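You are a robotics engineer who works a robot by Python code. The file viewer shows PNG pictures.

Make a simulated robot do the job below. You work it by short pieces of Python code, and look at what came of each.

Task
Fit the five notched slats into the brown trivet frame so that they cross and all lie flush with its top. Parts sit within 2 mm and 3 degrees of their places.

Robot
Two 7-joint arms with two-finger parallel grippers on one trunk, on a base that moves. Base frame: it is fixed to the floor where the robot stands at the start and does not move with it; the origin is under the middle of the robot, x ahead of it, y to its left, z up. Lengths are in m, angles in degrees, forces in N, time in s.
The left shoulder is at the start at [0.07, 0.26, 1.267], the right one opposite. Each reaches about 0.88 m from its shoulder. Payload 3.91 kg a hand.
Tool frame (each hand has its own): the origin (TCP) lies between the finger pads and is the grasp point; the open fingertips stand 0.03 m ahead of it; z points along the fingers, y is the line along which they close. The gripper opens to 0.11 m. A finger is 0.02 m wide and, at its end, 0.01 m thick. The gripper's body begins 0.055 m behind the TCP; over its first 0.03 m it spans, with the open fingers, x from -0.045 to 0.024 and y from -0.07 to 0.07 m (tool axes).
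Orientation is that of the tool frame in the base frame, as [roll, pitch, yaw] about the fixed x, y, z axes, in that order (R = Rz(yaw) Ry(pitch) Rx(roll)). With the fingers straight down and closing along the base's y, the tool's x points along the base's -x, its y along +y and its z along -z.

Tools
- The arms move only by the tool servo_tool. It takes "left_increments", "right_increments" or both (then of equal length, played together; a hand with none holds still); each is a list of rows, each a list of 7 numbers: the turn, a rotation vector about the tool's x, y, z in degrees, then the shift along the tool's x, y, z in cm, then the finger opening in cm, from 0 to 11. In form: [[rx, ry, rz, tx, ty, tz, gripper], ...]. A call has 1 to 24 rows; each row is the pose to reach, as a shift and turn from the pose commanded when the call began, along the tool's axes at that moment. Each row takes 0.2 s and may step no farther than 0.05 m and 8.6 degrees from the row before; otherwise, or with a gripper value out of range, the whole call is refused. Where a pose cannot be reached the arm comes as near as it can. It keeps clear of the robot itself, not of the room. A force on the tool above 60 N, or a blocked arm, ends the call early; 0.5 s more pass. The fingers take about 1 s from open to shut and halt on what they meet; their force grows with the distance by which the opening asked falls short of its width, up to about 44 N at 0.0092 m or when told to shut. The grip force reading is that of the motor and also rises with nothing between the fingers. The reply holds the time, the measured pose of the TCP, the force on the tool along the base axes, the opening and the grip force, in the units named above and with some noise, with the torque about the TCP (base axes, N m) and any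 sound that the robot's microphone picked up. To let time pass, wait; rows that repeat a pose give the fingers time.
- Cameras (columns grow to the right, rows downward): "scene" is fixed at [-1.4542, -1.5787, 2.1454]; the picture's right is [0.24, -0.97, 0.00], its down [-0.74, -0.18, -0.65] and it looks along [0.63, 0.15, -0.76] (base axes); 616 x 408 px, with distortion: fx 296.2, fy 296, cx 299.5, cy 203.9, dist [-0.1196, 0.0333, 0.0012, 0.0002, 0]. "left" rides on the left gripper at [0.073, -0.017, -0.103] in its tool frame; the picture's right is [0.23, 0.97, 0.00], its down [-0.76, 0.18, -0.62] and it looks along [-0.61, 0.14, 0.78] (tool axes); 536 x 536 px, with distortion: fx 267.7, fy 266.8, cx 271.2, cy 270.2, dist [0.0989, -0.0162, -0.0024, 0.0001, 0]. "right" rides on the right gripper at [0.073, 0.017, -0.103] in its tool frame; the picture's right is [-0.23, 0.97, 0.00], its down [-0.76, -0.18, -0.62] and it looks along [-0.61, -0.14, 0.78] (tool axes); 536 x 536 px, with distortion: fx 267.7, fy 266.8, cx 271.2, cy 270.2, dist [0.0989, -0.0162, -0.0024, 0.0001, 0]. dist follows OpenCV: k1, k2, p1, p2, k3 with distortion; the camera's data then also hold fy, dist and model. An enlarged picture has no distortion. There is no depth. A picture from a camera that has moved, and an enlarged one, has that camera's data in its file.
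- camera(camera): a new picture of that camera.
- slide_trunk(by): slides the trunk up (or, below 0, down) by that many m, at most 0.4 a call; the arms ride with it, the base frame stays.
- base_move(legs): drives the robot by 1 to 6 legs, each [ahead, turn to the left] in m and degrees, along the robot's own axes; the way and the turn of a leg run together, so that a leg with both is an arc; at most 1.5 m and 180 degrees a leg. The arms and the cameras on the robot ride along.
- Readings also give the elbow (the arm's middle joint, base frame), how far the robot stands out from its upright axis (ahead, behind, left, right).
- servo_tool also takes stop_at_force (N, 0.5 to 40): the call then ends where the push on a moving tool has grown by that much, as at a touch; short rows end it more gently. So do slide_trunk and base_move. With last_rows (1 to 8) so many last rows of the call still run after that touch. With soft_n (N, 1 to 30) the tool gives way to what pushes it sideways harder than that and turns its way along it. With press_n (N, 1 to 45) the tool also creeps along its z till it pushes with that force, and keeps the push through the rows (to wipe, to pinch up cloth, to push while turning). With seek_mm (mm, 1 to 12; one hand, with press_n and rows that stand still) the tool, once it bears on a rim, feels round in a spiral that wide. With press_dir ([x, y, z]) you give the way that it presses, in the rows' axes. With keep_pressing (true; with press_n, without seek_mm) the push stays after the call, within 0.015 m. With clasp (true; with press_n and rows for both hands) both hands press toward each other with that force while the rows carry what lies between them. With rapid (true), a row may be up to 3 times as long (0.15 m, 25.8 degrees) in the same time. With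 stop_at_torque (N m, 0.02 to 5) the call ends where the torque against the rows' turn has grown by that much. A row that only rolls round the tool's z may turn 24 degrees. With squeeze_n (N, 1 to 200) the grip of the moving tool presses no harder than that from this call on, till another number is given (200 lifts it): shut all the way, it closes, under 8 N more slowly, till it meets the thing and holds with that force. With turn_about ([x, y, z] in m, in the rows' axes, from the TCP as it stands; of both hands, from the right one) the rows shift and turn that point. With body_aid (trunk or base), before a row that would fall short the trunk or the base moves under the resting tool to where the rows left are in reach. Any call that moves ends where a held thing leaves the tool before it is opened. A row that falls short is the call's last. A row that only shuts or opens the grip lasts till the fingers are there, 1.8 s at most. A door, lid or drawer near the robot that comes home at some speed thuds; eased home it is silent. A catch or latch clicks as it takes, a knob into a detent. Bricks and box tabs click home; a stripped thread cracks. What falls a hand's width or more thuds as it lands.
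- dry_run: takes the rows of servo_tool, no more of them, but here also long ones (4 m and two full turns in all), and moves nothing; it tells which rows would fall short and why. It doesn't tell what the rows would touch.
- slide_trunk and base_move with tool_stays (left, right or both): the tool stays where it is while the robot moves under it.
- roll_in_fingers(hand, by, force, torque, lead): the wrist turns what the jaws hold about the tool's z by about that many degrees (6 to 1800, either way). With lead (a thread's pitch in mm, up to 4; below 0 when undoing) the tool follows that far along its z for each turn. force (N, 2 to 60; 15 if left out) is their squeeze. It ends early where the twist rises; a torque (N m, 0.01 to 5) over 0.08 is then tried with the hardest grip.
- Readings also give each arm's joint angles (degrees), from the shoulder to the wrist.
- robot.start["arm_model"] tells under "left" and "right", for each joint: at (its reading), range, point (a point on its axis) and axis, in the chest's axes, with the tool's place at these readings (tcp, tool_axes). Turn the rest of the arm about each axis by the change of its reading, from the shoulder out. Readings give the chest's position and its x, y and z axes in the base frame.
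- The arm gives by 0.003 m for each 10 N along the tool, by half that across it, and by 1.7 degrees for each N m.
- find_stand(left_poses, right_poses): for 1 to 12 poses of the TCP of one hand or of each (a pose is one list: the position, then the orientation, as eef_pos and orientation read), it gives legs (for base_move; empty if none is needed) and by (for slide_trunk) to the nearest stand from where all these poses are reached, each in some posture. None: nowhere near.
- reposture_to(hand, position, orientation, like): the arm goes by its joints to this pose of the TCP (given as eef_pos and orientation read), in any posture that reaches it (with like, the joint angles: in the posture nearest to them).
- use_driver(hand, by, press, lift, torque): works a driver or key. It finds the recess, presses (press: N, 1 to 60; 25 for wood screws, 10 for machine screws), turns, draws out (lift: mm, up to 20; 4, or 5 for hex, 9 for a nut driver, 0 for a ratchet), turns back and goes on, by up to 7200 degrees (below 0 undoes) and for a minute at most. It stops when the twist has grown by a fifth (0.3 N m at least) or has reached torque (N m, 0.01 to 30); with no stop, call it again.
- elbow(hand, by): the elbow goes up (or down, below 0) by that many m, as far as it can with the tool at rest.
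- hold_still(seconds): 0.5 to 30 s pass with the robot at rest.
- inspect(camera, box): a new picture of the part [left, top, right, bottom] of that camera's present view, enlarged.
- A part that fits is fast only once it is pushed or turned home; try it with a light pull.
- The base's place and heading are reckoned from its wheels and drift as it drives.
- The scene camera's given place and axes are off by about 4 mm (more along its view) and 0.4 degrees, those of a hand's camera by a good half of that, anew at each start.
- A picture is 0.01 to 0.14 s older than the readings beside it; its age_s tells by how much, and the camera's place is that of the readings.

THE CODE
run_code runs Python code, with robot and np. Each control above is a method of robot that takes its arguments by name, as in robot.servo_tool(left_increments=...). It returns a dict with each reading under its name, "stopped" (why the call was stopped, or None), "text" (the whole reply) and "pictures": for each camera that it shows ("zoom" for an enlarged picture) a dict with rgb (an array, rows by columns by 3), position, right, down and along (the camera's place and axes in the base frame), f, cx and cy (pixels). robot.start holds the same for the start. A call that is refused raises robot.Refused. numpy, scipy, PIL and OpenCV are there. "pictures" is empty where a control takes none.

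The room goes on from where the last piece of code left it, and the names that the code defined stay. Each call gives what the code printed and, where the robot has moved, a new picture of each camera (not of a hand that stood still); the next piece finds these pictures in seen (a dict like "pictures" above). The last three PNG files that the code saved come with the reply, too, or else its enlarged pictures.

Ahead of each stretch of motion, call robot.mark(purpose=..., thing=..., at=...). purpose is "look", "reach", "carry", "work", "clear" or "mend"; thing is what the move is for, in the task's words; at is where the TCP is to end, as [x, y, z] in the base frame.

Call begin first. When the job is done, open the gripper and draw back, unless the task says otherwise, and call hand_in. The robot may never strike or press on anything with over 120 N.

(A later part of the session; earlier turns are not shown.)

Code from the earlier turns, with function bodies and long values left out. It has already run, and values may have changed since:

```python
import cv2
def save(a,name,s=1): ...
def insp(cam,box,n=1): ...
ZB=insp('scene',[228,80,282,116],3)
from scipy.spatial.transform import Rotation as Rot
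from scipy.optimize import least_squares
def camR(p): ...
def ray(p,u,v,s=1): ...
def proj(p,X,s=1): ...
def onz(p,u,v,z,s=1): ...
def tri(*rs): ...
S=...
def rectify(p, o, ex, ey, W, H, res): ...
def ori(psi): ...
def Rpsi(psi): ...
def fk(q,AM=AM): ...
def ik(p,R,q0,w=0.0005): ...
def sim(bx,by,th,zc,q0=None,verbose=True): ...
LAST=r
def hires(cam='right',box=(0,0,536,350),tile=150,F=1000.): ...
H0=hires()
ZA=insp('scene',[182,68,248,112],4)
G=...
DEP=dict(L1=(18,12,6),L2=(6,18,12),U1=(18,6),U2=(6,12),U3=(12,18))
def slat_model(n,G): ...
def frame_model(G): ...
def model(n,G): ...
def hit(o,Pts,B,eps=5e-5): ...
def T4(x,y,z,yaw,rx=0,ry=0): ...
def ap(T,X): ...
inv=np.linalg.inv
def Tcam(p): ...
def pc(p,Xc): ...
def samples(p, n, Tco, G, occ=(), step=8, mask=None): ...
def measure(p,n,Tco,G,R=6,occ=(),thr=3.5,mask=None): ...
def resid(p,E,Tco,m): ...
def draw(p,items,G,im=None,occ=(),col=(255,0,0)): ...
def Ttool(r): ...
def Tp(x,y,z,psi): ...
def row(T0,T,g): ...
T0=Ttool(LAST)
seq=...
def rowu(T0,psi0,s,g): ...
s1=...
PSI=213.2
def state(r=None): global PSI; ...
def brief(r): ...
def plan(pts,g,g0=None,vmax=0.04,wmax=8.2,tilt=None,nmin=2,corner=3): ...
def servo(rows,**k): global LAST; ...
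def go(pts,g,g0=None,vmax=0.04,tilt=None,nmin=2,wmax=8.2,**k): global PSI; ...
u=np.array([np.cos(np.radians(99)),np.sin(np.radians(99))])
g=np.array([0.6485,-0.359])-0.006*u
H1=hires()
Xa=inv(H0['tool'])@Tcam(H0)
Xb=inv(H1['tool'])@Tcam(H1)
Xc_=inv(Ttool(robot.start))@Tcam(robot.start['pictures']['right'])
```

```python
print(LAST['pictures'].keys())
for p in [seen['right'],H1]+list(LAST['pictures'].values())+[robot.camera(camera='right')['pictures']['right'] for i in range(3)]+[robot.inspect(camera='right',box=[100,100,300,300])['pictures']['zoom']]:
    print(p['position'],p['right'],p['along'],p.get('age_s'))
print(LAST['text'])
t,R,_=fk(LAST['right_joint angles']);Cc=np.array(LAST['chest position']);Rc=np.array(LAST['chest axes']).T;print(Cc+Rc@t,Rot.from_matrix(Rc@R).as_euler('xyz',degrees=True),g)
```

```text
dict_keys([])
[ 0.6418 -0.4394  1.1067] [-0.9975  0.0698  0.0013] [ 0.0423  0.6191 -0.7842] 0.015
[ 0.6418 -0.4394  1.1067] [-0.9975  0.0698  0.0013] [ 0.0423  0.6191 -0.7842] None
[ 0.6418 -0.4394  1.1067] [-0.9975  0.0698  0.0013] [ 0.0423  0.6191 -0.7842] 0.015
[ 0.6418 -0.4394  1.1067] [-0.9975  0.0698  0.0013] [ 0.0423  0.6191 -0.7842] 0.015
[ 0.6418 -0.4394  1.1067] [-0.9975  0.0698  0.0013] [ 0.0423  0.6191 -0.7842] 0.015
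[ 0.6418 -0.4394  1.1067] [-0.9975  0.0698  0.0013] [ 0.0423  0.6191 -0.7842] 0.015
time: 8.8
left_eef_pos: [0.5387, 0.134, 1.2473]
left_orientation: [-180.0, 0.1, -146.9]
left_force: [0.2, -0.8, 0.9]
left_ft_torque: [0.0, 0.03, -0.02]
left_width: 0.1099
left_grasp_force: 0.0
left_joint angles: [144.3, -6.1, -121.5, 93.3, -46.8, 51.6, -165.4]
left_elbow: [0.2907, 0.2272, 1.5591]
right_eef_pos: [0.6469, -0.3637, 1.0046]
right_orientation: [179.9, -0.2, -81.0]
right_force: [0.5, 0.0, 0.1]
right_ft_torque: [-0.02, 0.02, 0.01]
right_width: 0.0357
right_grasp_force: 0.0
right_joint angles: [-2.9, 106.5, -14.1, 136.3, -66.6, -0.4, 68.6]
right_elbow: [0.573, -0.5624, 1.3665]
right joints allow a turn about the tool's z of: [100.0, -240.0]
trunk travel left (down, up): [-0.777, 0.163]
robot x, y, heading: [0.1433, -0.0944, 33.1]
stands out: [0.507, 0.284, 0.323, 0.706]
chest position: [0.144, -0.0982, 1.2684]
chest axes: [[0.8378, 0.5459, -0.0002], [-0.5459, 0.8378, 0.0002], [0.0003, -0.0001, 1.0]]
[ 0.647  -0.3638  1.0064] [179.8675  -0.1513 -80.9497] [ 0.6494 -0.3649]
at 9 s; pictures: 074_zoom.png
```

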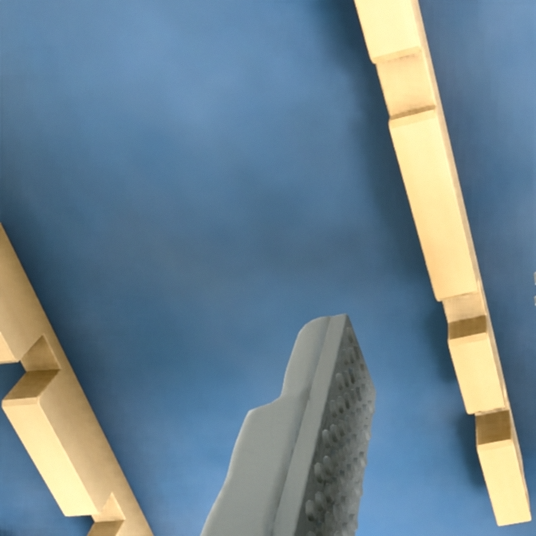

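```python
Xn=np.eye(4);Xn[:3,:3]=Rot.from_euler('xyz',[-38.5,0,103.1],degrees=True).as_matrix();Xn[:3,3]=[0.073,0.017,-0.1025]
def dT(v):
    T=np.eye(4);T[:3,:3]=Rot.from_rotvec(np.radians(v[3:6])).as_matrix();T[:3,3]=np.array(v[:3])/1000;return T
def grip_boxes(w):
    B=[((-0.05,-0.08,-0.09),(0.027,0.08,-0.053))]
    for s in (1,-1):
        for (y0,y1,z0,z1,x) in ((-0.0015,0.012,0,0.033,0.0135),(-0.0015,0.018,-0.06,0.015,0.0145),(-0.002,0.02,-0.06,-0.035,0.016)):
            a=s*(w/2+y0);b=s*(w/2+y1);B.append(((-x,min(a,b),z0),(x,max(a,b),z1)))
    return np.array(B)
# parameter store: name -> [value array, prior mean, prior sigma]
PR={}
def addp(k,v,sig): v=np.atleast_1d(np.array(v,float));PR[k]=[v.copy(),v.copy(),np.ones_like(v)*sig]
for k,v in G.items(): addp('G'+k,v*1000,2.0)
addp('X',np.zeros(6),np.array([2.5,2.5,2.5,.3,.3,.3]))
addp('ztray',922,20)
for n,v in dict(L1=(648.5,-359,99),L2=(782,-311,-88.6),U1=(684,-126,183.9),U2=(832,-169,91.3),U3=(839,-417,91.7)).items(): addp('tray'+n,v,50)
V={}
def getG(): return {k[1:]:v[0][0]/1000 for k,v in PR.items() if k[0]=='G'}
def val(k): return PR[k][0]
def Xtc(): return Xn@dT(val('X'))
def addview(k,H,objs,w,sig=(1.2,.12)):
    V[k]=dict(H=H,objs=objs,w=w,m={},T0=Tcam(H)@inv(Xn));addp('v'+k,np.zeros(6),np.array([sig[0]]*3+[sig[1]]*3))
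def Tv(k): return V[k]['T0']@dT(val('v'+k))
def Tframe(key):
    f=val(key);return T4(f[0]/1e3,f[1]/1e3,val('zframe')[0]/1e3,f[2])
def slot(n,G): return T4(0,G['q2' if n=='L1' else 'q1'],0,0) if n[0]=='L' else T4(G['p'+n[1]],0,0,90)
def Tobj(k,n,how,G):
    if how[:4]=='tray': f=val(how+n);return T4(f[0]/1e3,f[1]/1e3,val('ztray')[0]/1e3,f[2])
    if how[:4]=='hand': return Tv(k)@HAND[how+n]@dT(val(how+n))
    if n=='F': return Tframe(how)
    fk,ik_=how.split(':');return Tframe(fk)@slot(n,G)@dT(val(ik_+n))
def deps(k,n,how):
    d=['v'+k,'X']
    if how[:4]=='tray': return d+[how+n,'ztray']
    if how[:4]=='hand': return d+[how+n]
    if n=='F': return d+[how,'zframe']
    fk,ik_=how.split(':');return d+[fk,'zframe',ik_+n]
HAND={}
def Tco(k,n,G): return inv(Tv(k)@Xtc())@Tobj(k,n,V[k]['objs'][n],G)
def occs(k,n,G): return [(grip_boxes(V[k]['w']),inv(Xtc()))]+[(model(o,G)[1],Tco(k,o,G)) for o in V[k]['objs'] if o!=n]
def meas(k,R):
    G=getG()
    for n in V[k]['objs']: V[k]['m'][n]=measure(V[k]['H'],n,Tco(k,n,G),G,R,occs(k,n,G))
def solve(views,free=None,it=4,c=1.0,sig=1.5,verbose=False):
    global COV
    pairs=[(k,n) for k in views for n in V[k]['objs'] if len(V[k]['m'][n]['idx'])]
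    if free is None or free=='noG':
        fr=sorted({d for k,n in pairs for d in deps(k,n,V[k]['objs'][n])});free=fr+([k for k in PR if k[0]=='G'] if free is None else [])
    off={};N=0
    for f in free: off[f]=N;N+=len(val(f))
    for _ in range(it):
        A=np.zeros((N,N));b=np.zeros(N);G=getG();Es={n:model(n,G)[0] for n in {n for k,n in pairs}};Ed={}
        for f in free:
            s=slice(off[f],off[f]+len(val(f)));A[s,s]+=np.diag(PR[f][2]**-2.);b[s]+=(PR[f][0]-PR[f][1])/PR[f][2]**2
            if f[0]=='G': G2=dict(G);G2[f[1:]]+=1e-6;Ed[f]=(G2,{n:model(n,G2)[0] for n in Es})
        st={}
        for k,n in pairs:
            H=V[k]['H'];m=V[k]['m'][n];r=resid(H,Es[n],Tco(k,n,G),m);cols=[];J=[]
            for f in deps(k,n,V[k]['objs'][n]):
                if f not in off: continue
                for i in range(len(val(f))):
                    PR[f][0][i]+=1e-3;J.append((resid(H,Es[n],Tco(k,n,G),m)-r)*1e3);PR[f][0][i]-=1e-3;cols.append(off[f]+i)
            for f,(G2,E2) in Ed.items(): J.append((resid(H,E2[n],Tco(k,n,G2),m)-r)*1e3);cols.append(off[f])
            st[k+':'+n]=(len(r),round(float(np.median(abs(r))),2))
            if not J: continue
            J=np.array(J).T;w=1/(1+(r/c)**2)/sig**2
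            A[np.ix_(cols,cols)]+=J.T@(J*w[:,None]);b[cols]+=J.T@(w*r)
        d=np.linalg.solve(A,-b)
        for f in free: PR[f][0]+=d[off[f]:off[f]+len(val(f))]
    sd=np.sqrt(np.diag(inv(A)));COV={f:sd[off[f]:off[f]+len(val(f))] for f in free}
    if verbose:
        print(st)
        print({f[1:]:round(float(val(f)[0]),2) for f in free if f[0]=='G' and COV[f][0]<1.95})
        for f in free:
            if f[0]!='G': print(f,val(f).round(2),'+-',COV[f].round(2))
def overlay(k,name,crop=None,s=1):
    G=getG();im=V[k]['H']['rgb'].copy()
    for n in V[k]['objs']:
        for u,v in samples(V[k]['H'],n,Tco(k,n,G),G,occs(k,n,G),step=5)[2]: cv2.circle(im,(int(u*16),int(v*16)),14,(0,255,0) if n=='F' else (255,0,0),-1,cv2.LINE_AA,4)
    if crop: im=im[crop[1]:crop[3],crop[0]:crop[2]]
    save(im,name,s)
addview('0',H0,{n:'tray' for n in DEP},0.11);addview('1',H1,{n:'tray' for n in ('L1','L2','U2','U3')},0.0357)
for R,c in ((14,6),(10,3),(6,2)):
    for k in V: meas(k,R)
    solve(list(V),'noG',c=c)
for R,c in ((6,2),(4,1),(3,.7)):
    for k in V: meas(k,R)
    solve(list(V),c=c,verbose=R==3)
overlay('0','a.png',(400,100,1800,1050));overlay('1','b.png',(0,40,1400,1300))
```

```text
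{'0:L1': (139, 0.1), '0:L2': (203, 0.13), '0:U1': (120, 0.08), '0:U2': (147, 0.13), '0:U3': (179, 0.07), '1:L1': (401, 0.1), '1:L2': (371, 0.16), '1:U2': (46, 0.23), '1:U3': (108, 0.3)}
{'LL': 199.64, 'LU': 169.52, 'T': 12.0, 'H': 23.1, 'TH': 13.17, 'TL': 8.93, 'NW': 12.65, 'CH': 1.5, 'p1': 57.68, 'p2': 17.92, 'p3': -43.75, 'q1': 41.57, 'q2': -15.88}
X [1.42 0.3  0.19 0.12 0.1  0.05] +- [1.39 1.89 2.13 0.1  0.2  0.24]
trayL1 [ 647.56 -357.     99.03] +- [1.46 1.47 0.31]
trayL2 [ 782.23 -309.69  -88.5 ] +- [1.62 1.62 0.31]
trayU1 [ 685.37 -122.45  184.27] +- [2.06 2.13 0.34]
trayU2 [ 831.76 -165.7    91.51] +- [2.1  2.09 0.32]
trayU3 [ 838.9  -415.     91.59] +- [1.71 1.7  0.32]
v0 [-0.31  0.02  0.93 -0.    0.01 -0.06] +- [1.12 1.12 1.   0.1  0.1  0.09]
v1 [ 0.16  0.28 -0.94 -0.01  0.01  0.07] +- [1.12 1.12 1.   0.09 0.1  0.09]
ztray [919.18] +- [3.05]
at 9 s; pictures: a.png, b.png
```

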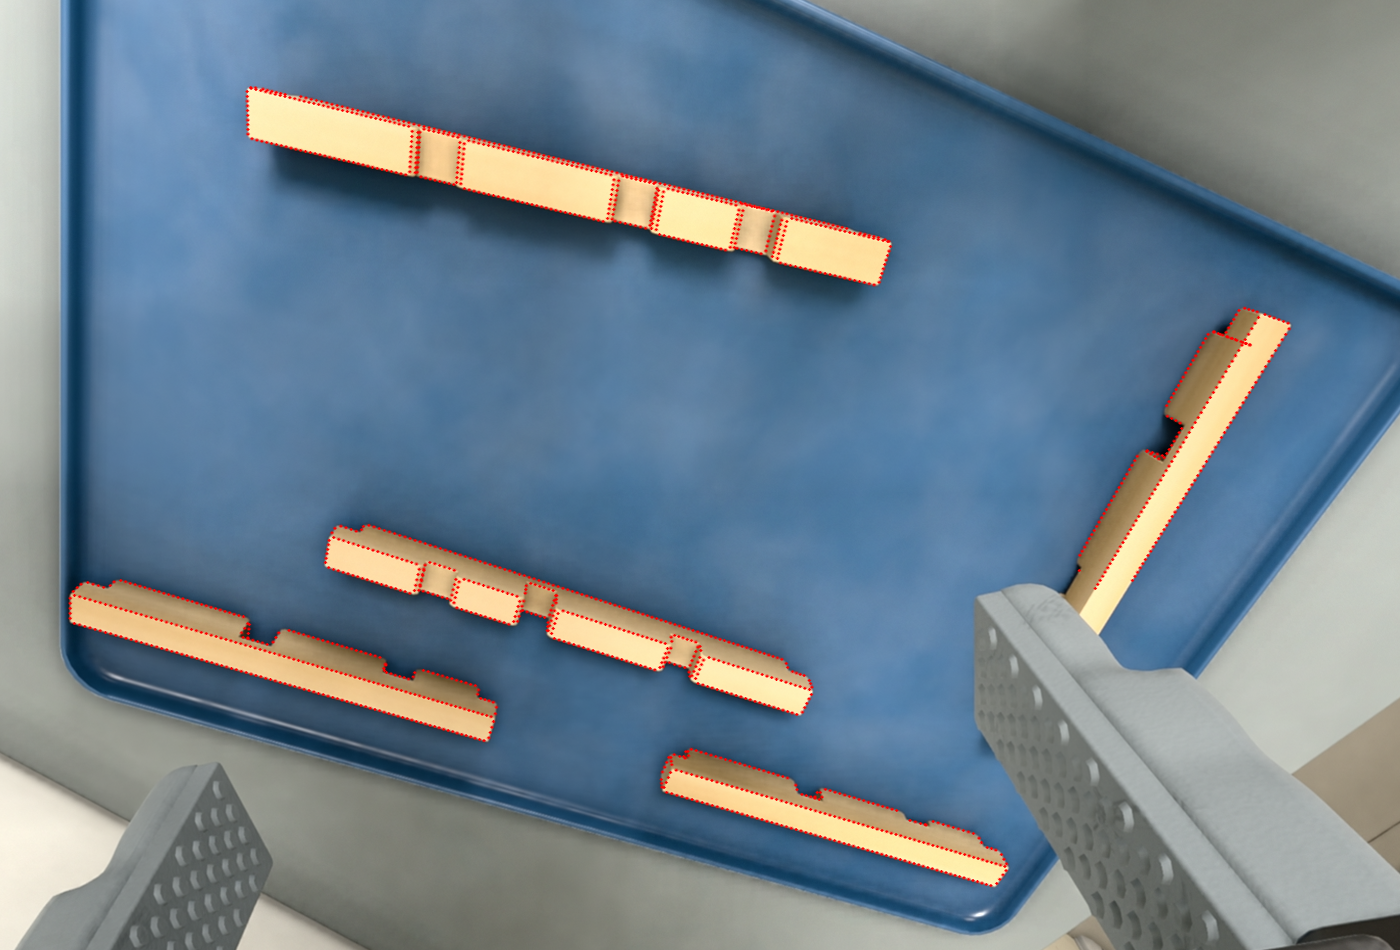

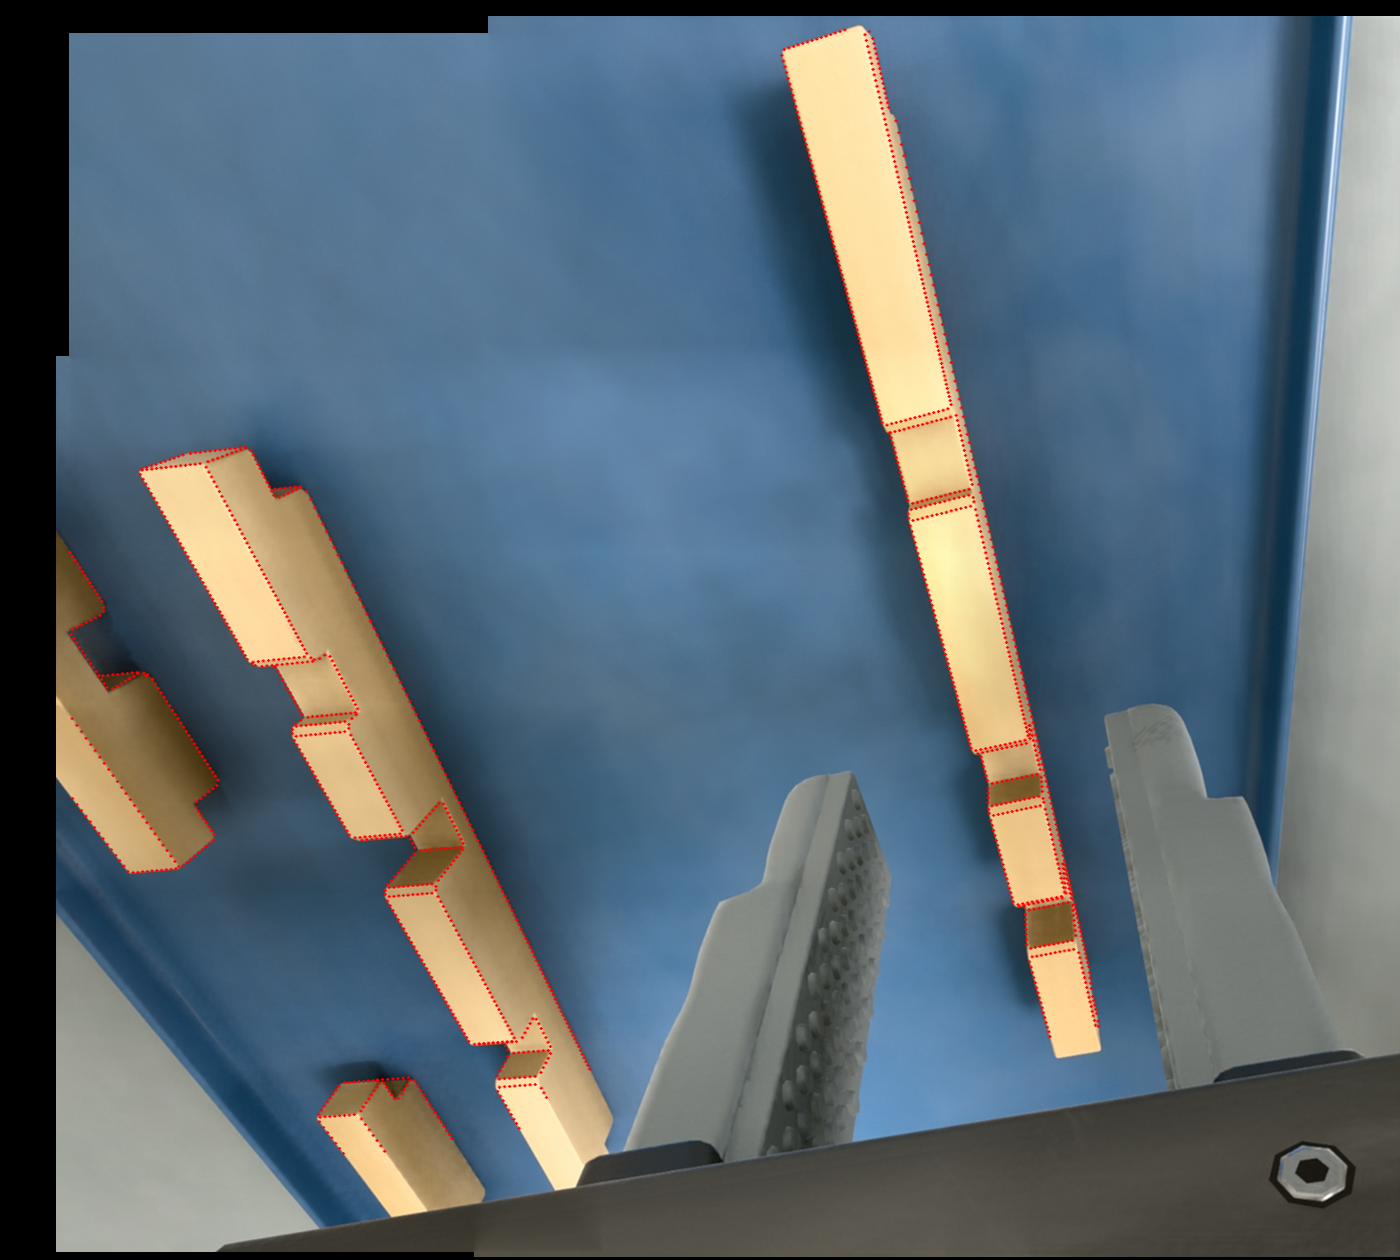

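```python
obs=[(0.11,1,-1,619,863),(0.11,-1,-1,672,962),(0.11,1,1,1376,698),(0.11,-1,1,1375,820),(0.0357,1,-1,850,812),(0.0357,-1,-1,890,915),(0.0357,1,1,1105,755)]
def f(v):
    X=Xtc().copy();X[:3,3]=v[:3]/1000
    return np.concatenate([pc(H0,ap(inv(X),[sx*v[3]/1e3,sy*(w/2+v[4]/1e3),0.03]))-[u,vv] for w,sx,sy,u,vv in obs])
s=least_squares(f,[73,17,-103,10,0]);print(s.x,s.fun.round(1),Xtc()[:3,3])
def show(T): return np.r_[T[:3,3]*1000,Rot.from_matrix(T[:3,:3]).as_euler('xyz',degrees=True)].round(2)
X=Xtc().copy();print(show(X@Tco('1','L1',getG())));X[:3,3]=s.x[:3]/1000;print(show(X@Tco('1','L1',getG())))
```

```text
[  72.2152   17.798  -102.2546    9.5253    1.0353] [-0.9 -1.7 -0.6 -2.  -0.6  0.6  0.3  0.5  1.3 -0.8 -0.6  1.8  0.9  1.5] [ 0.0723  0.0183 -0.1025]
[  -8.04   -2.35   85.75  179.88    0.14 -180.  ]
[  -8.16   -2.85   86.03  179.88    0.14 -180.  ]
at 9 s; pictures: none, as the robot has not moved
```

```python
PR['X'][1][:3]=(inv(Xn)@np.r_[s.x[:3]/1000,1])[:3]*1000;PR['X'][2][:3]=0.5
solve(list(V),c=.7)
def target_from(k,Tobj_tool_now,Tobj_tool_want):
    # tool pose (in reading coordinates) at which the object has the wanted pose in the tool
    return Ttool(LAST)@Tobj_tool_now@inv(Tobj_tool_want)
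def tostate(T):
    a=np.degrees(np.arctan2(T[1,0],T[0,0]));a+=360*round((PSI-a)/360)
    return np.r_[T[:3,3],a],np.degrees(Rot.from_matrix(Rpsi(a).T@T[:3,:3]).as_rotvec())[:2]
def relrows(D,fr,g):
    # fr: list of (fraction of sideways shift and turn, fraction of z)
    rv=np.degrees(Rot.from_matrix(D[:3,:3]).as_rotvec());t=D[:3,3]*100
    return [list(map(float,np.r_[rv*a,t[:2]*a,t[2]*b,g])) for a,b in fr]
HAND['handL1']=T4(-0.005,0,0.013,180,180)
D=Xtc()@Tco('1','L1',getG())@inv(HAND['handL1']);print(show(D))
tg=Ttool(LAST)@D;print(tg[:3,3])
robot.mark(purpose='reach',thing='first long slat',at=list(tg[:3,3]))
rows=relrows(D,[(.5,.25),(.9,.6),(1,.88),(1,1)],3.6);rows.append(rows[-1][:6]+[0])
servo(rows)
H2=hires();H2['tool']=Ttool(LAST);save(H2['rgb'],'a.png',0.6);print(show(inv(H2['tool'])@Tcam(H2)))
```

```text
[-3.12 -2.71 72.98  0.11 -0.14 -0.  ]
[ 0.649  -0.3605  0.9316]
t 11.5 stop None pos [0.6497, -0.3613, 0.9329] ori [-179.7, 0.1, -81.0] F [0.3, 0.4, -0.4] M [0.0, 0.01, -0.01] w 0.0108 43.7 q [-26.1, 99.5, -1.4, 130.8, -62.9, -11.0, 64.4] chest [0.1438, -0.0983, 1.2684]
  > right joints allow a turn about the tool's z of: [100.0, -230.0]
[  73.17   16.44 -103.52  -38.37    0.13  103.2 ]
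at 12 s; pictures: scene, right, a.png
```

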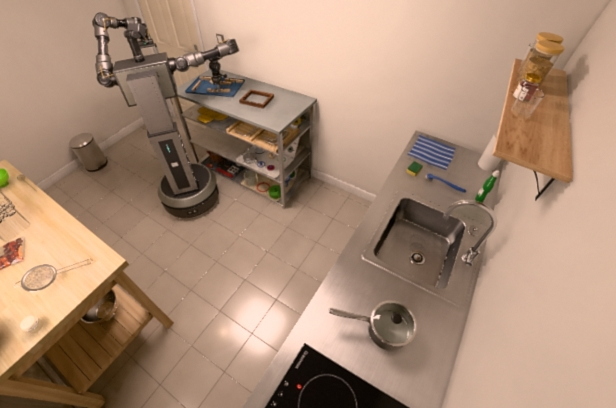

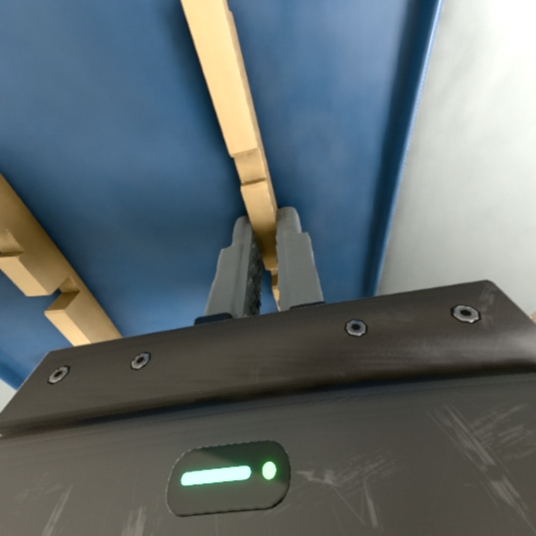

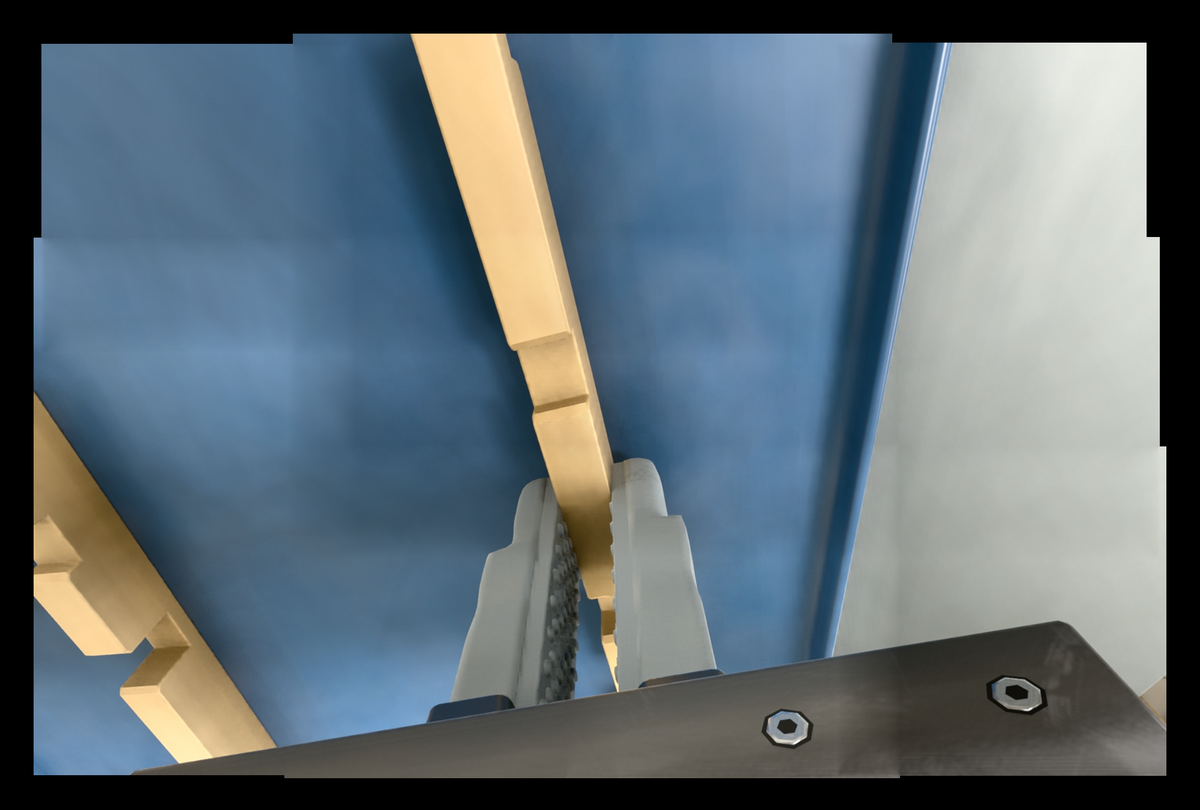

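```python
addp('handL1',np.zeros(6),np.array([3,1,3,.5,1,.4]))
addview('2',H2,{'L1':'hand','L2':'tray'},0.0108)
def fitview(k,free,sched=((20,8),(12,4),(6,2),(4,1),(3,.7))):
    for R,c in sched: meas(k,R);solve([k],free,c=c,verbose=R==3)
fitview('2',['v2','handL1'])
solve(['0','1','2'],c=.7,verbose=True)
ZA['valid']=np.ones(ZA['rgb'].shape[:2],bool)
addview('S',ZA,{n:'tray' for n in DEP},5.0,sig=(4,.5))
# coarse start from hand-picked points
G_=getG()
def f(v):
    PR['vS'][0][:]=v;r=[]
    for n,(a,b) in S.items(): r+=list(pc(ZA,Tco('S',n,G_)[:3,3])-(np.add(a,b)/4))
    return np.r_[r,v/PR['vS'][2]]
s=least_squares(f,np.zeros(6));PR['vS'][0][:]=s.x;print(s.x,s.fun)
_gb=grip_boxes
def grip_boxes(w): return _gb(w) if w<1 else np.array([[(5,5,5),(5.1,5.1,5.1)]])
fitview('S',['vS'],((6,2),(4,1),(3,.7)))
addview('SB',ZB,{'F':'F0'},5.0);PR['vSB'][0][:]=val('vS')
Tc=Tv('SB')@Xtc();ZB2=dict(ZB,position=Tc[:3,3],right=Tc[:3,0],down=Tc[:3,1],along=Tc[:3,2])
C=np.array([onz(ZB2,u,v,0.921,2) for u,v in [(528,223),(1035,335),(808,584),(278,463)]]);d=C[0]+C[3]-C[1]-C[2];print(C)
addp('F0',[*(C.mean(0)[:2]*1000),np.degrees(np.arctan2(d[1],d[0]))],50);addp('zframe',921,4)
fitview('SB',['F0','zframe','GFX','GFY','GIX','GIY','GPW','GPD','GPH'],((6,2),(4,1),(3,.7)))
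overlay('SB','a.png',s=2);overlay('2','b.png',(600,40,1300,1200))
```

```text
{'2:L1': (294, 0.09), '2:L2': (207, 0.27)}
{}
v2 [ 0.98  0.37 -0.32 -0.11  0.05 -0.04] +- [0.23 0.26 0.27 0.1  0.08 0.08]
handL1 [ 2.11  0.14 -2.53  0.5  -0.16  0.16] +- [0.07 0.06 0.33 0.08 0.26 0.05]
{'0:L1': (139, 0.11), '0:L2': (203, 0.13), '0:U1': (120, 0.08), '0:U2': (147, 0.14), '0:U3': (179, 0.07), '1:L1': (401, 0.11), '1:L2': (371, 0.16), '1:U2': (46, 0.23), '1:U3': (108, 0.31), '2:L1': (294, 0.08), '2:L2': (207, 0.26)}
{'LL': 199.44, 'LU': 169.34, 'T': 11.98, 'H': 23.07, 'TH': 13.16, 'TL': 8.9, 'NW': 12.69, 'CH': 1.5, 'p1': 57.62, 'p2': 17.92, 'p3': -43.7, 'q1': 41.51, 'q2': -15.85}
X [1.03 0.31 0.47 0.14 0.11 0.12] +- [0.44 0.48 0.48 0.09 0.16 0.19]
handL1 [ 2.01  0.15 -2.56  0.55 -0.03  0.09] +- [0.61 0.51 0.84 0.12 0.31 0.23]
trayL1 [ 647.89 -356.72   98.96] +- [0.83 0.89 0.24]
trayL2 [ 782.5  -309.6   -88.58] +- [1.09 1.11 0.25]
trayU1 [ 685.92 -122.34  184.2 ] +- [1.43 1.63 0.28]
trayU2 [ 832.19 -165.79   91.42] +- [1.53 1.61 0.26]
trayU3 [ 838.94 -414.87   91.5 ] +- [1.22 1.16 0.25]
v0 [-0.64  0.21  1.16  0.01 -0.   -0.05] +- [0.84 0.84 0.97 0.1  0.1  0.08]
v1 [-0.05  0.27 -0.89  0.03 -0.01  0.08] +- [0.74 0.74 0.73 0.09 0.09 0.08]
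v2 [ 0.52  0.23 -0.28 -0.1   0.03 -0.03] +- [0.76 0.77 0.87 0.11 0.1  0.1 ]
ztray [919.06] +- [1.36]
[ 0.2599 -1.0458  2.3592  0.157  -0.0207  0.2611] [-0.1435 -0.2156 -0.5547  0.4132  1.5022 -0.9972 -0.2446  0.7566 -0.6514 -0.0148  0.065  -0.2614  0.5898  0.3141 -0.0414  0.5223]
{'S:L1': (86, 0.22), 'S:L2': (81, 0.12), 'S:U1': (57, 0.12), 'S:U2': (62, 0.14), 'S:U3': (71, 0.18)}
{}
vS [ 5.07  0.76  5.71  0.21 -0.11  0.14] +- [2.89 3.11 2.48 0.06 0.06 0.05]
[[ 0.6953 -0.6312  0.921 ]
 [ 0.6606 -0.8464  0.921 ]
 [ 0.4756 -0.8175  0.921 ]
 [ 0.5084 -0.6014  0.921 ]]
{'SB:F': (256, 0.11)}
{'FX': 218.61, 'FY': 189.46, 'IX': 183.54, 'IY': 153.09, 'PW': 12.94, 'PD': 8.95, 'PH': 12.63}
F0 [ 582.1  -724.61   80.92] +- [5.31 2.25 0.1 ]
zframe [922.92] +- [3.21]
at 12 s; pictures: a.png, b.png
```

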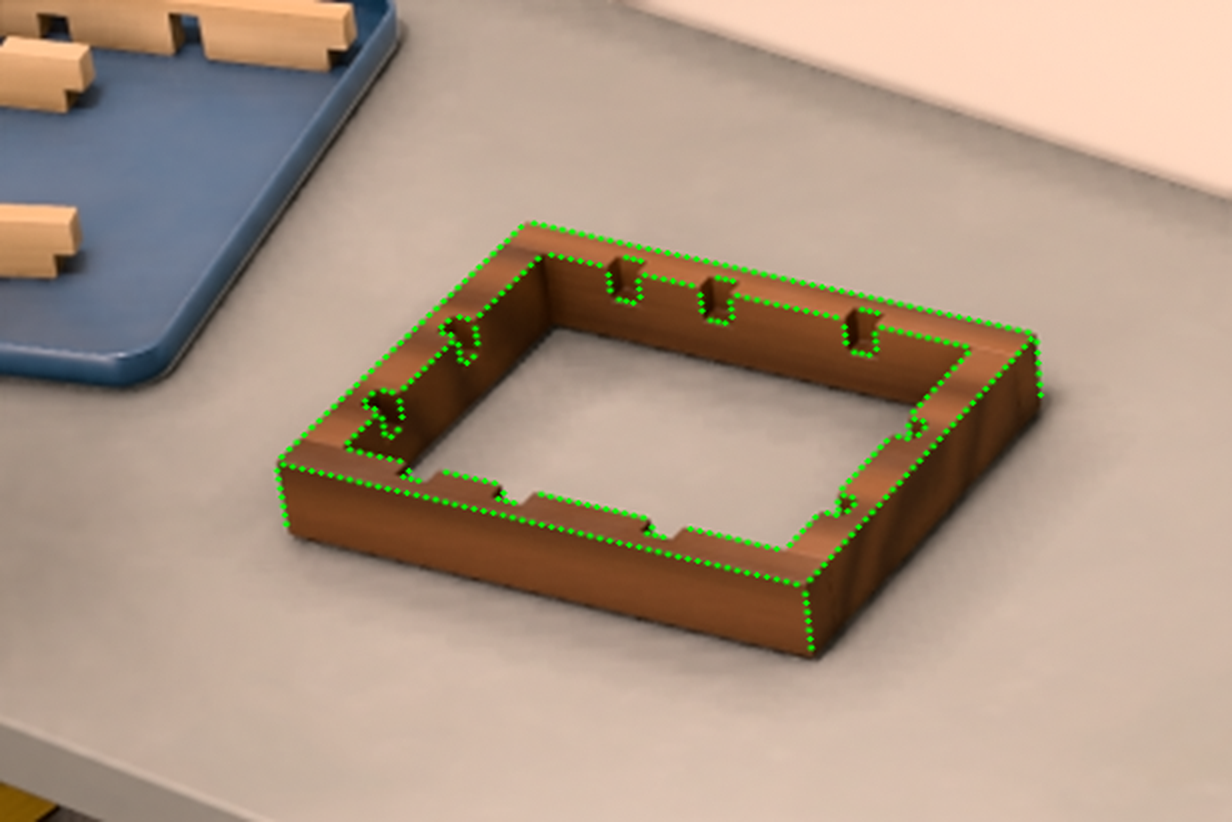

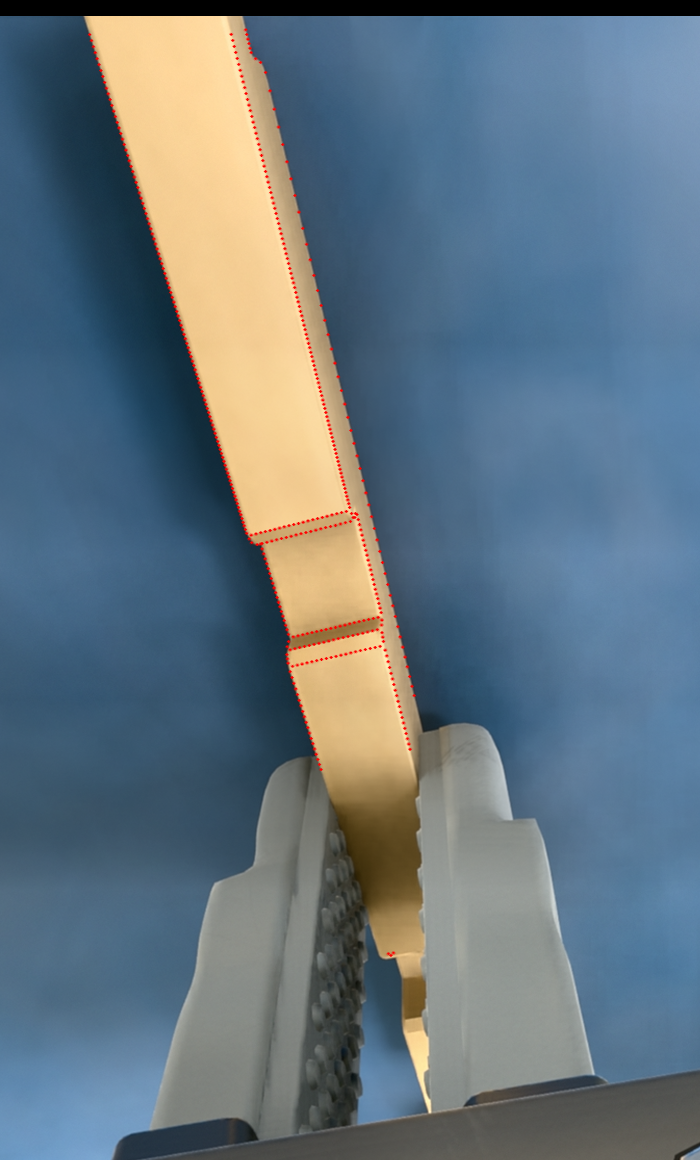

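```python
def inhand(n): return HAND['hand'+n]@dT(val('hand'+n))
def goal(n,fk_,h): return Tframe(fk_)@T4(0,0,h,0)@slot(n,getG())@inv(inhand(n))
st,tl=tostate(goal('L1','F0',0.055));print(st,tl)
c=state()
robot.mark(purpose='carry',thing='first long slat',at=list(goal('L1','F0',0)[:3,3]))
go([(c[0],c[1],0.975,c[3]),(c[0],c[1],1.0,c[3]),(st[0]+0.008,st[1]+0.06,1.005,st[3]),st],0,vmax=0.035)
H3=hires();H3['tool']=Ttool(LAST);print(show(inv(H3['tool'])@Tcam(H3)))
addview('3',H3,{'L1':'hand','F':'F0'},0.0108);overlay('3','a.png')
```

```text
[  0.5966  -0.734    0.9935 260.8375] [0.5519 0.0271]
t 14.7 stop None pos [0.5962, -0.7348, 0.9919] ori [179.9, -0.2, -99.5] F [0.5, 0.1, -0.1] M [0.04, 0.0, 0.01] w 0.0108 43.8 q [28.1, 122.5, -97.1, 90.5, -25.3, 27.7, 25.9] chest [0.1434, -0.0982, 1.2666]
  > right joints allow a turn about the tool's z of: [170.0, -230.0]
[  74.33   18.12 -102.91  -38.55   -0.02  103.07]
at 15 s; pictures: scene, right, a.png
```

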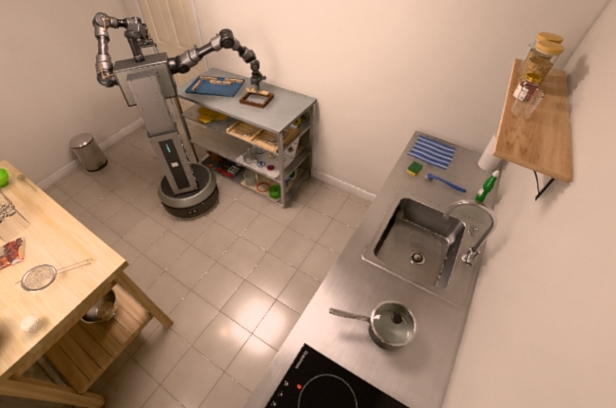

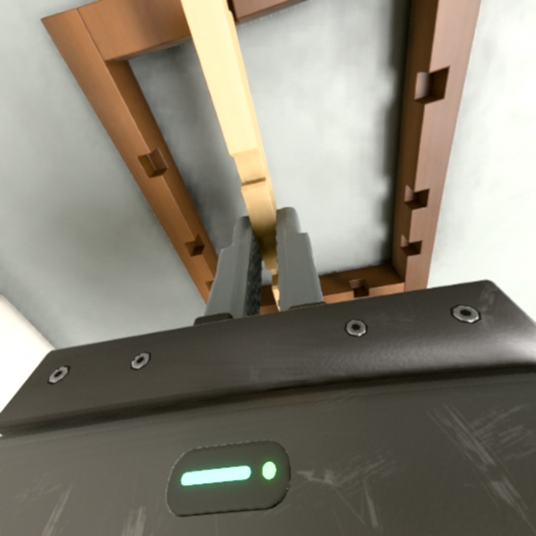

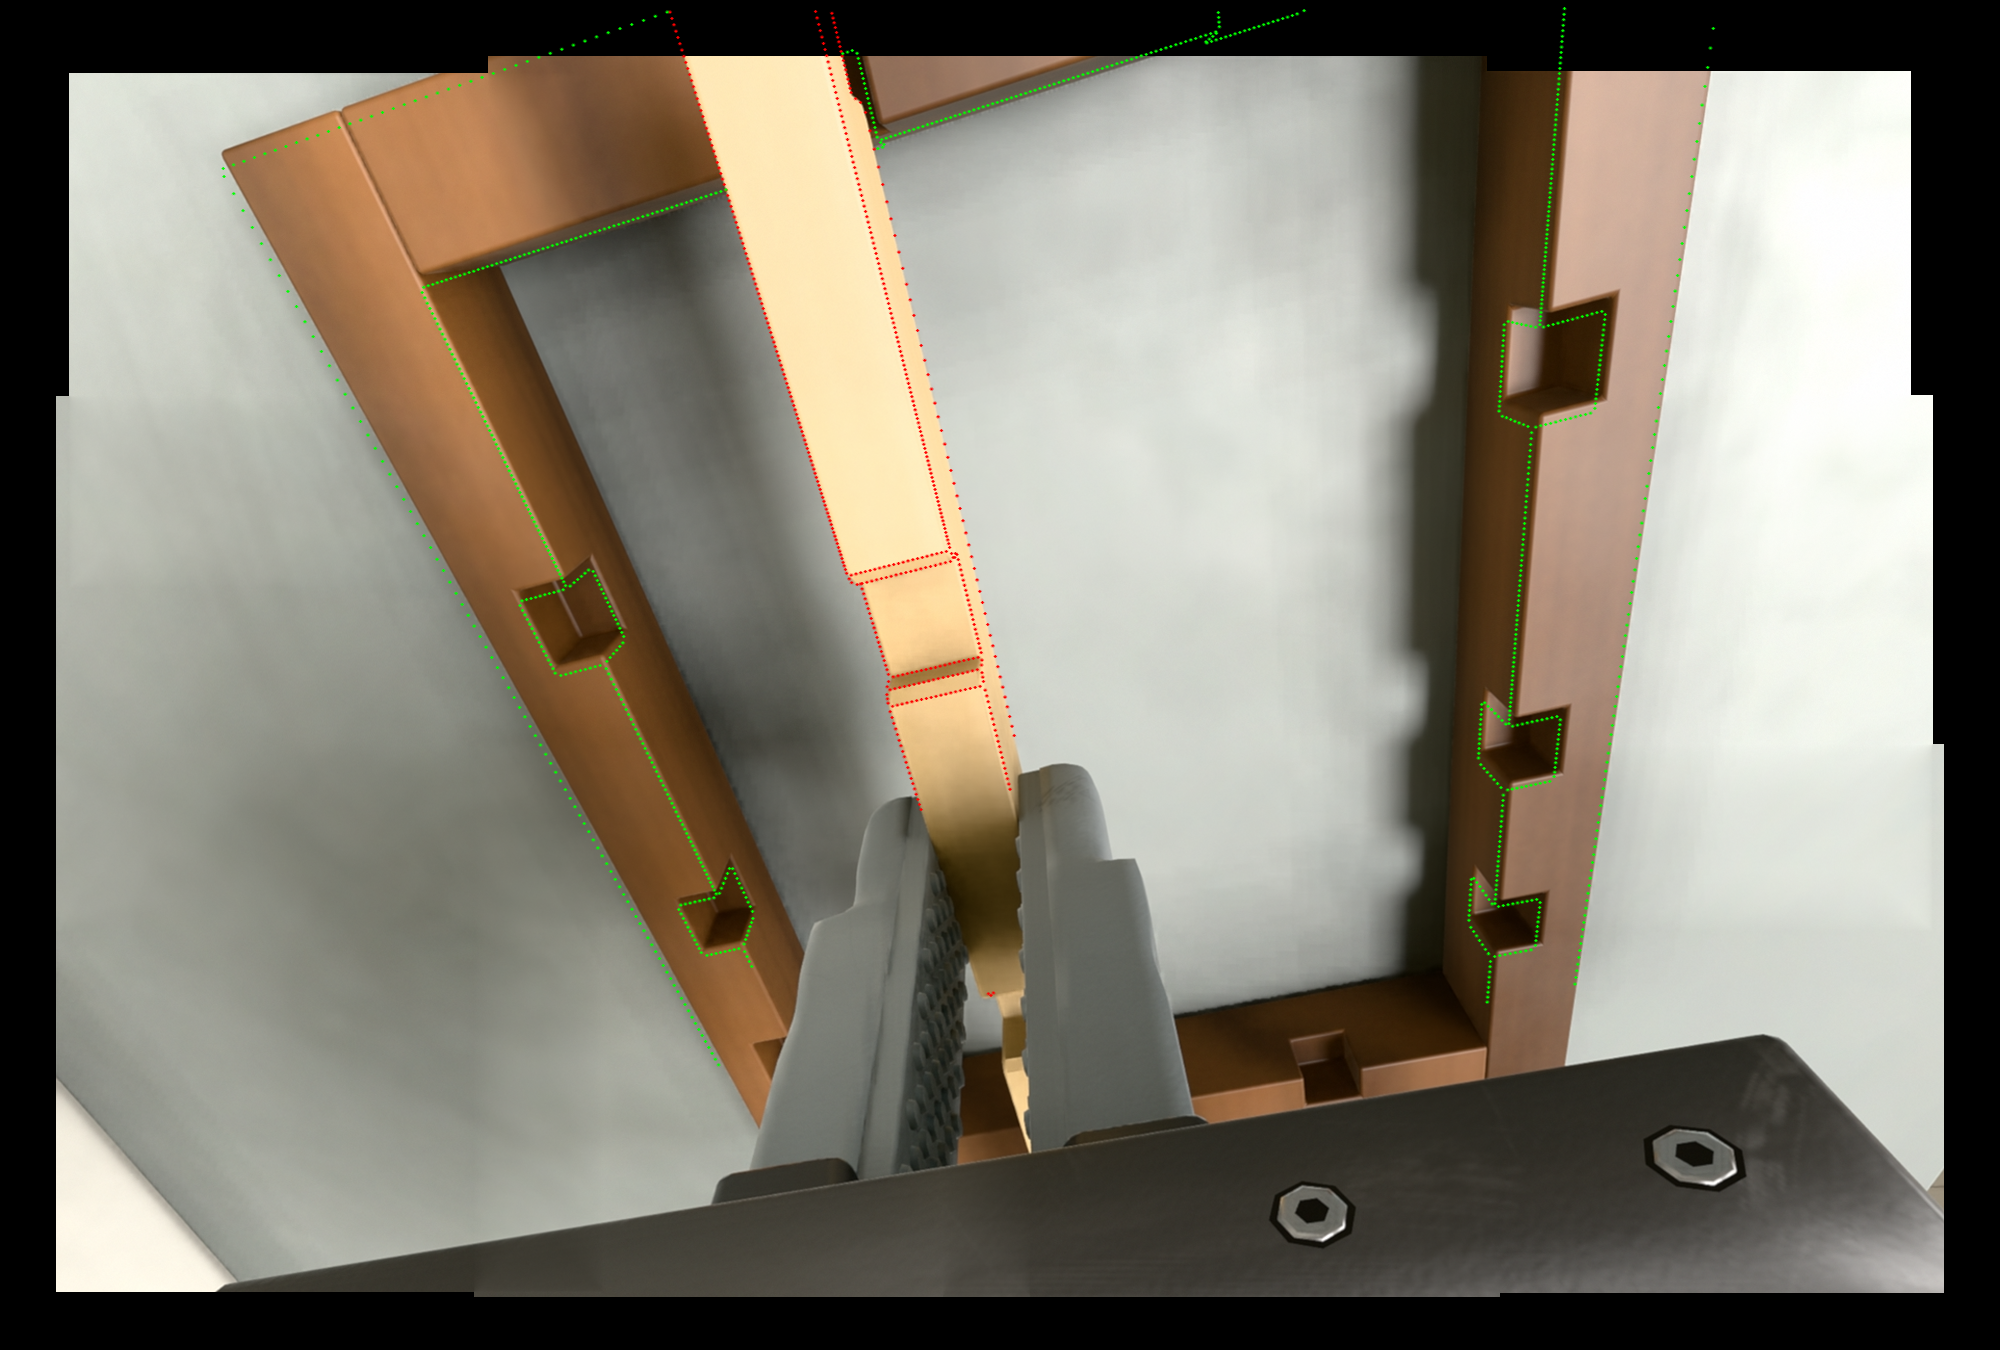

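```python
def grip_boxes(w):
    if w>1: return np.array([[(5,5,5),(5.1,5.1,5.1)]])
    B=_gb(w);B[0]=((-0.05,-0.08,-0.09),(0.0228,0.08,-0.055));return B
PR['F0'][0][:2]+=[-0.8,-2.2]
fitview('3',['F0','zframe'],((14,6),(10,4),(6,2),(4,1),(3,.7)))
for R in (4,3):
    for k in '0123': meas(k,R)
    solve(list('0123'),c=.7,verbose=R==3)
overlay('3','a.png')
def rel(k,n,fk_='F0'):
    G=getG();return inv(Tco(k,'F',G)@slot(n,G))@Tco(k,n,G)
print(show(rel('3','L1')))
z=insp('right',[385,45,475,135]);save(z['rgb'],'b.png',1.5)
```

```text
{'3:L1': (291, 0.53), '3:F': (551, 1.26)}
{}
F0 [ 581.1  -725.94   80.84] +- [0.03 0.03 0.02]
zframe [922.59] +- [0.05]
{'0:L1': (137, 0.09), '0:L2': (202, 0.14), '0:U1': (120, 0.09), '0:U2': (148, 0.14), '0:U3': (179, 0.09), '1:L1': (407, 0.11), '1:L2': (374, 0.19), '1:U2': (67, 0.22), '1:U3': (108, 0.33), '2:L1': (294, 0.17), '2:L2': (238, 0.28), '3:L1': (291, 0.36), '3:F': (562, 0.21)}
{'LL': 199.32, 'LU': 169.34, 'T': 11.96, 'H': 23.07, 'TH': 13.17, 'TL': 8.85, 'NW': 12.73, 'CH': 1.5, 'p1': 57.59, 'p2': 17.89, 'p3': -43.65, 'q1': 41.62, 'q2': -15.78, 'FX': 218.37, 'FY': 188.4, 'IX': 182.89, 'IY': 153.09, 'PW': 13.2, 'PD': 8.9, 'PH': 12.48}
F0 [ 581.16 -725.99   80.9 ] +- [1.31 1.32 0.26]
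X [1.04 0.29 0.48 0.11 0.11 0.12] +- [0.44 0.47 0.48 0.07 0.15 0.19]
handL1 [ 2.06  0.1  -2.9   0.51  0.11  0.08] +- [0.55 0.5  0.74 0.1  0.27 0.23]
trayL1 [ 647.93 -356.75   98.96] +- [0.83 0.86 0.24]
trayL2 [ 782.49 -309.64  -88.58] +- [1.01 1.06 0.24]
trayU1 [ 686.02 -122.48  184.2 ] +- [1.42 1.36 0.27]
trayU2 [ 832.17 -165.85   91.41] +- [1.43 1.43 0.25]
trayU3 [ 838.92 -414.95   91.5 ] +- [1.08 1.15 0.25]
v0 [-0.58  0.26  1.23  0.01  0.01 -0.04] +- [0.83 0.83 0.87 0.09 0.09 0.08]
v1 [-0.06  0.25 -0.89  0.03  0.02  0.08] +- [0.73 0.73 0.72 0.08 0.08 0.08]
v2 [ 0.54  0.17 -0.35 -0.12  0.03 -0.04] +- [0.75 0.77 0.81 0.11 0.09 0.09]
v3 [-0.   -0.    0.18  0.03 -0.04  0.  ] +- [1.2  1.2  1.15 0.08 0.07 0.12]
zframe [923.01] +- [1.35]
ztray [919.16] +- [1.17]
[-0.51  0.71 53.28  0.55  0.22 -0.29]
at 15 s; pictures: a.png, b.png
```

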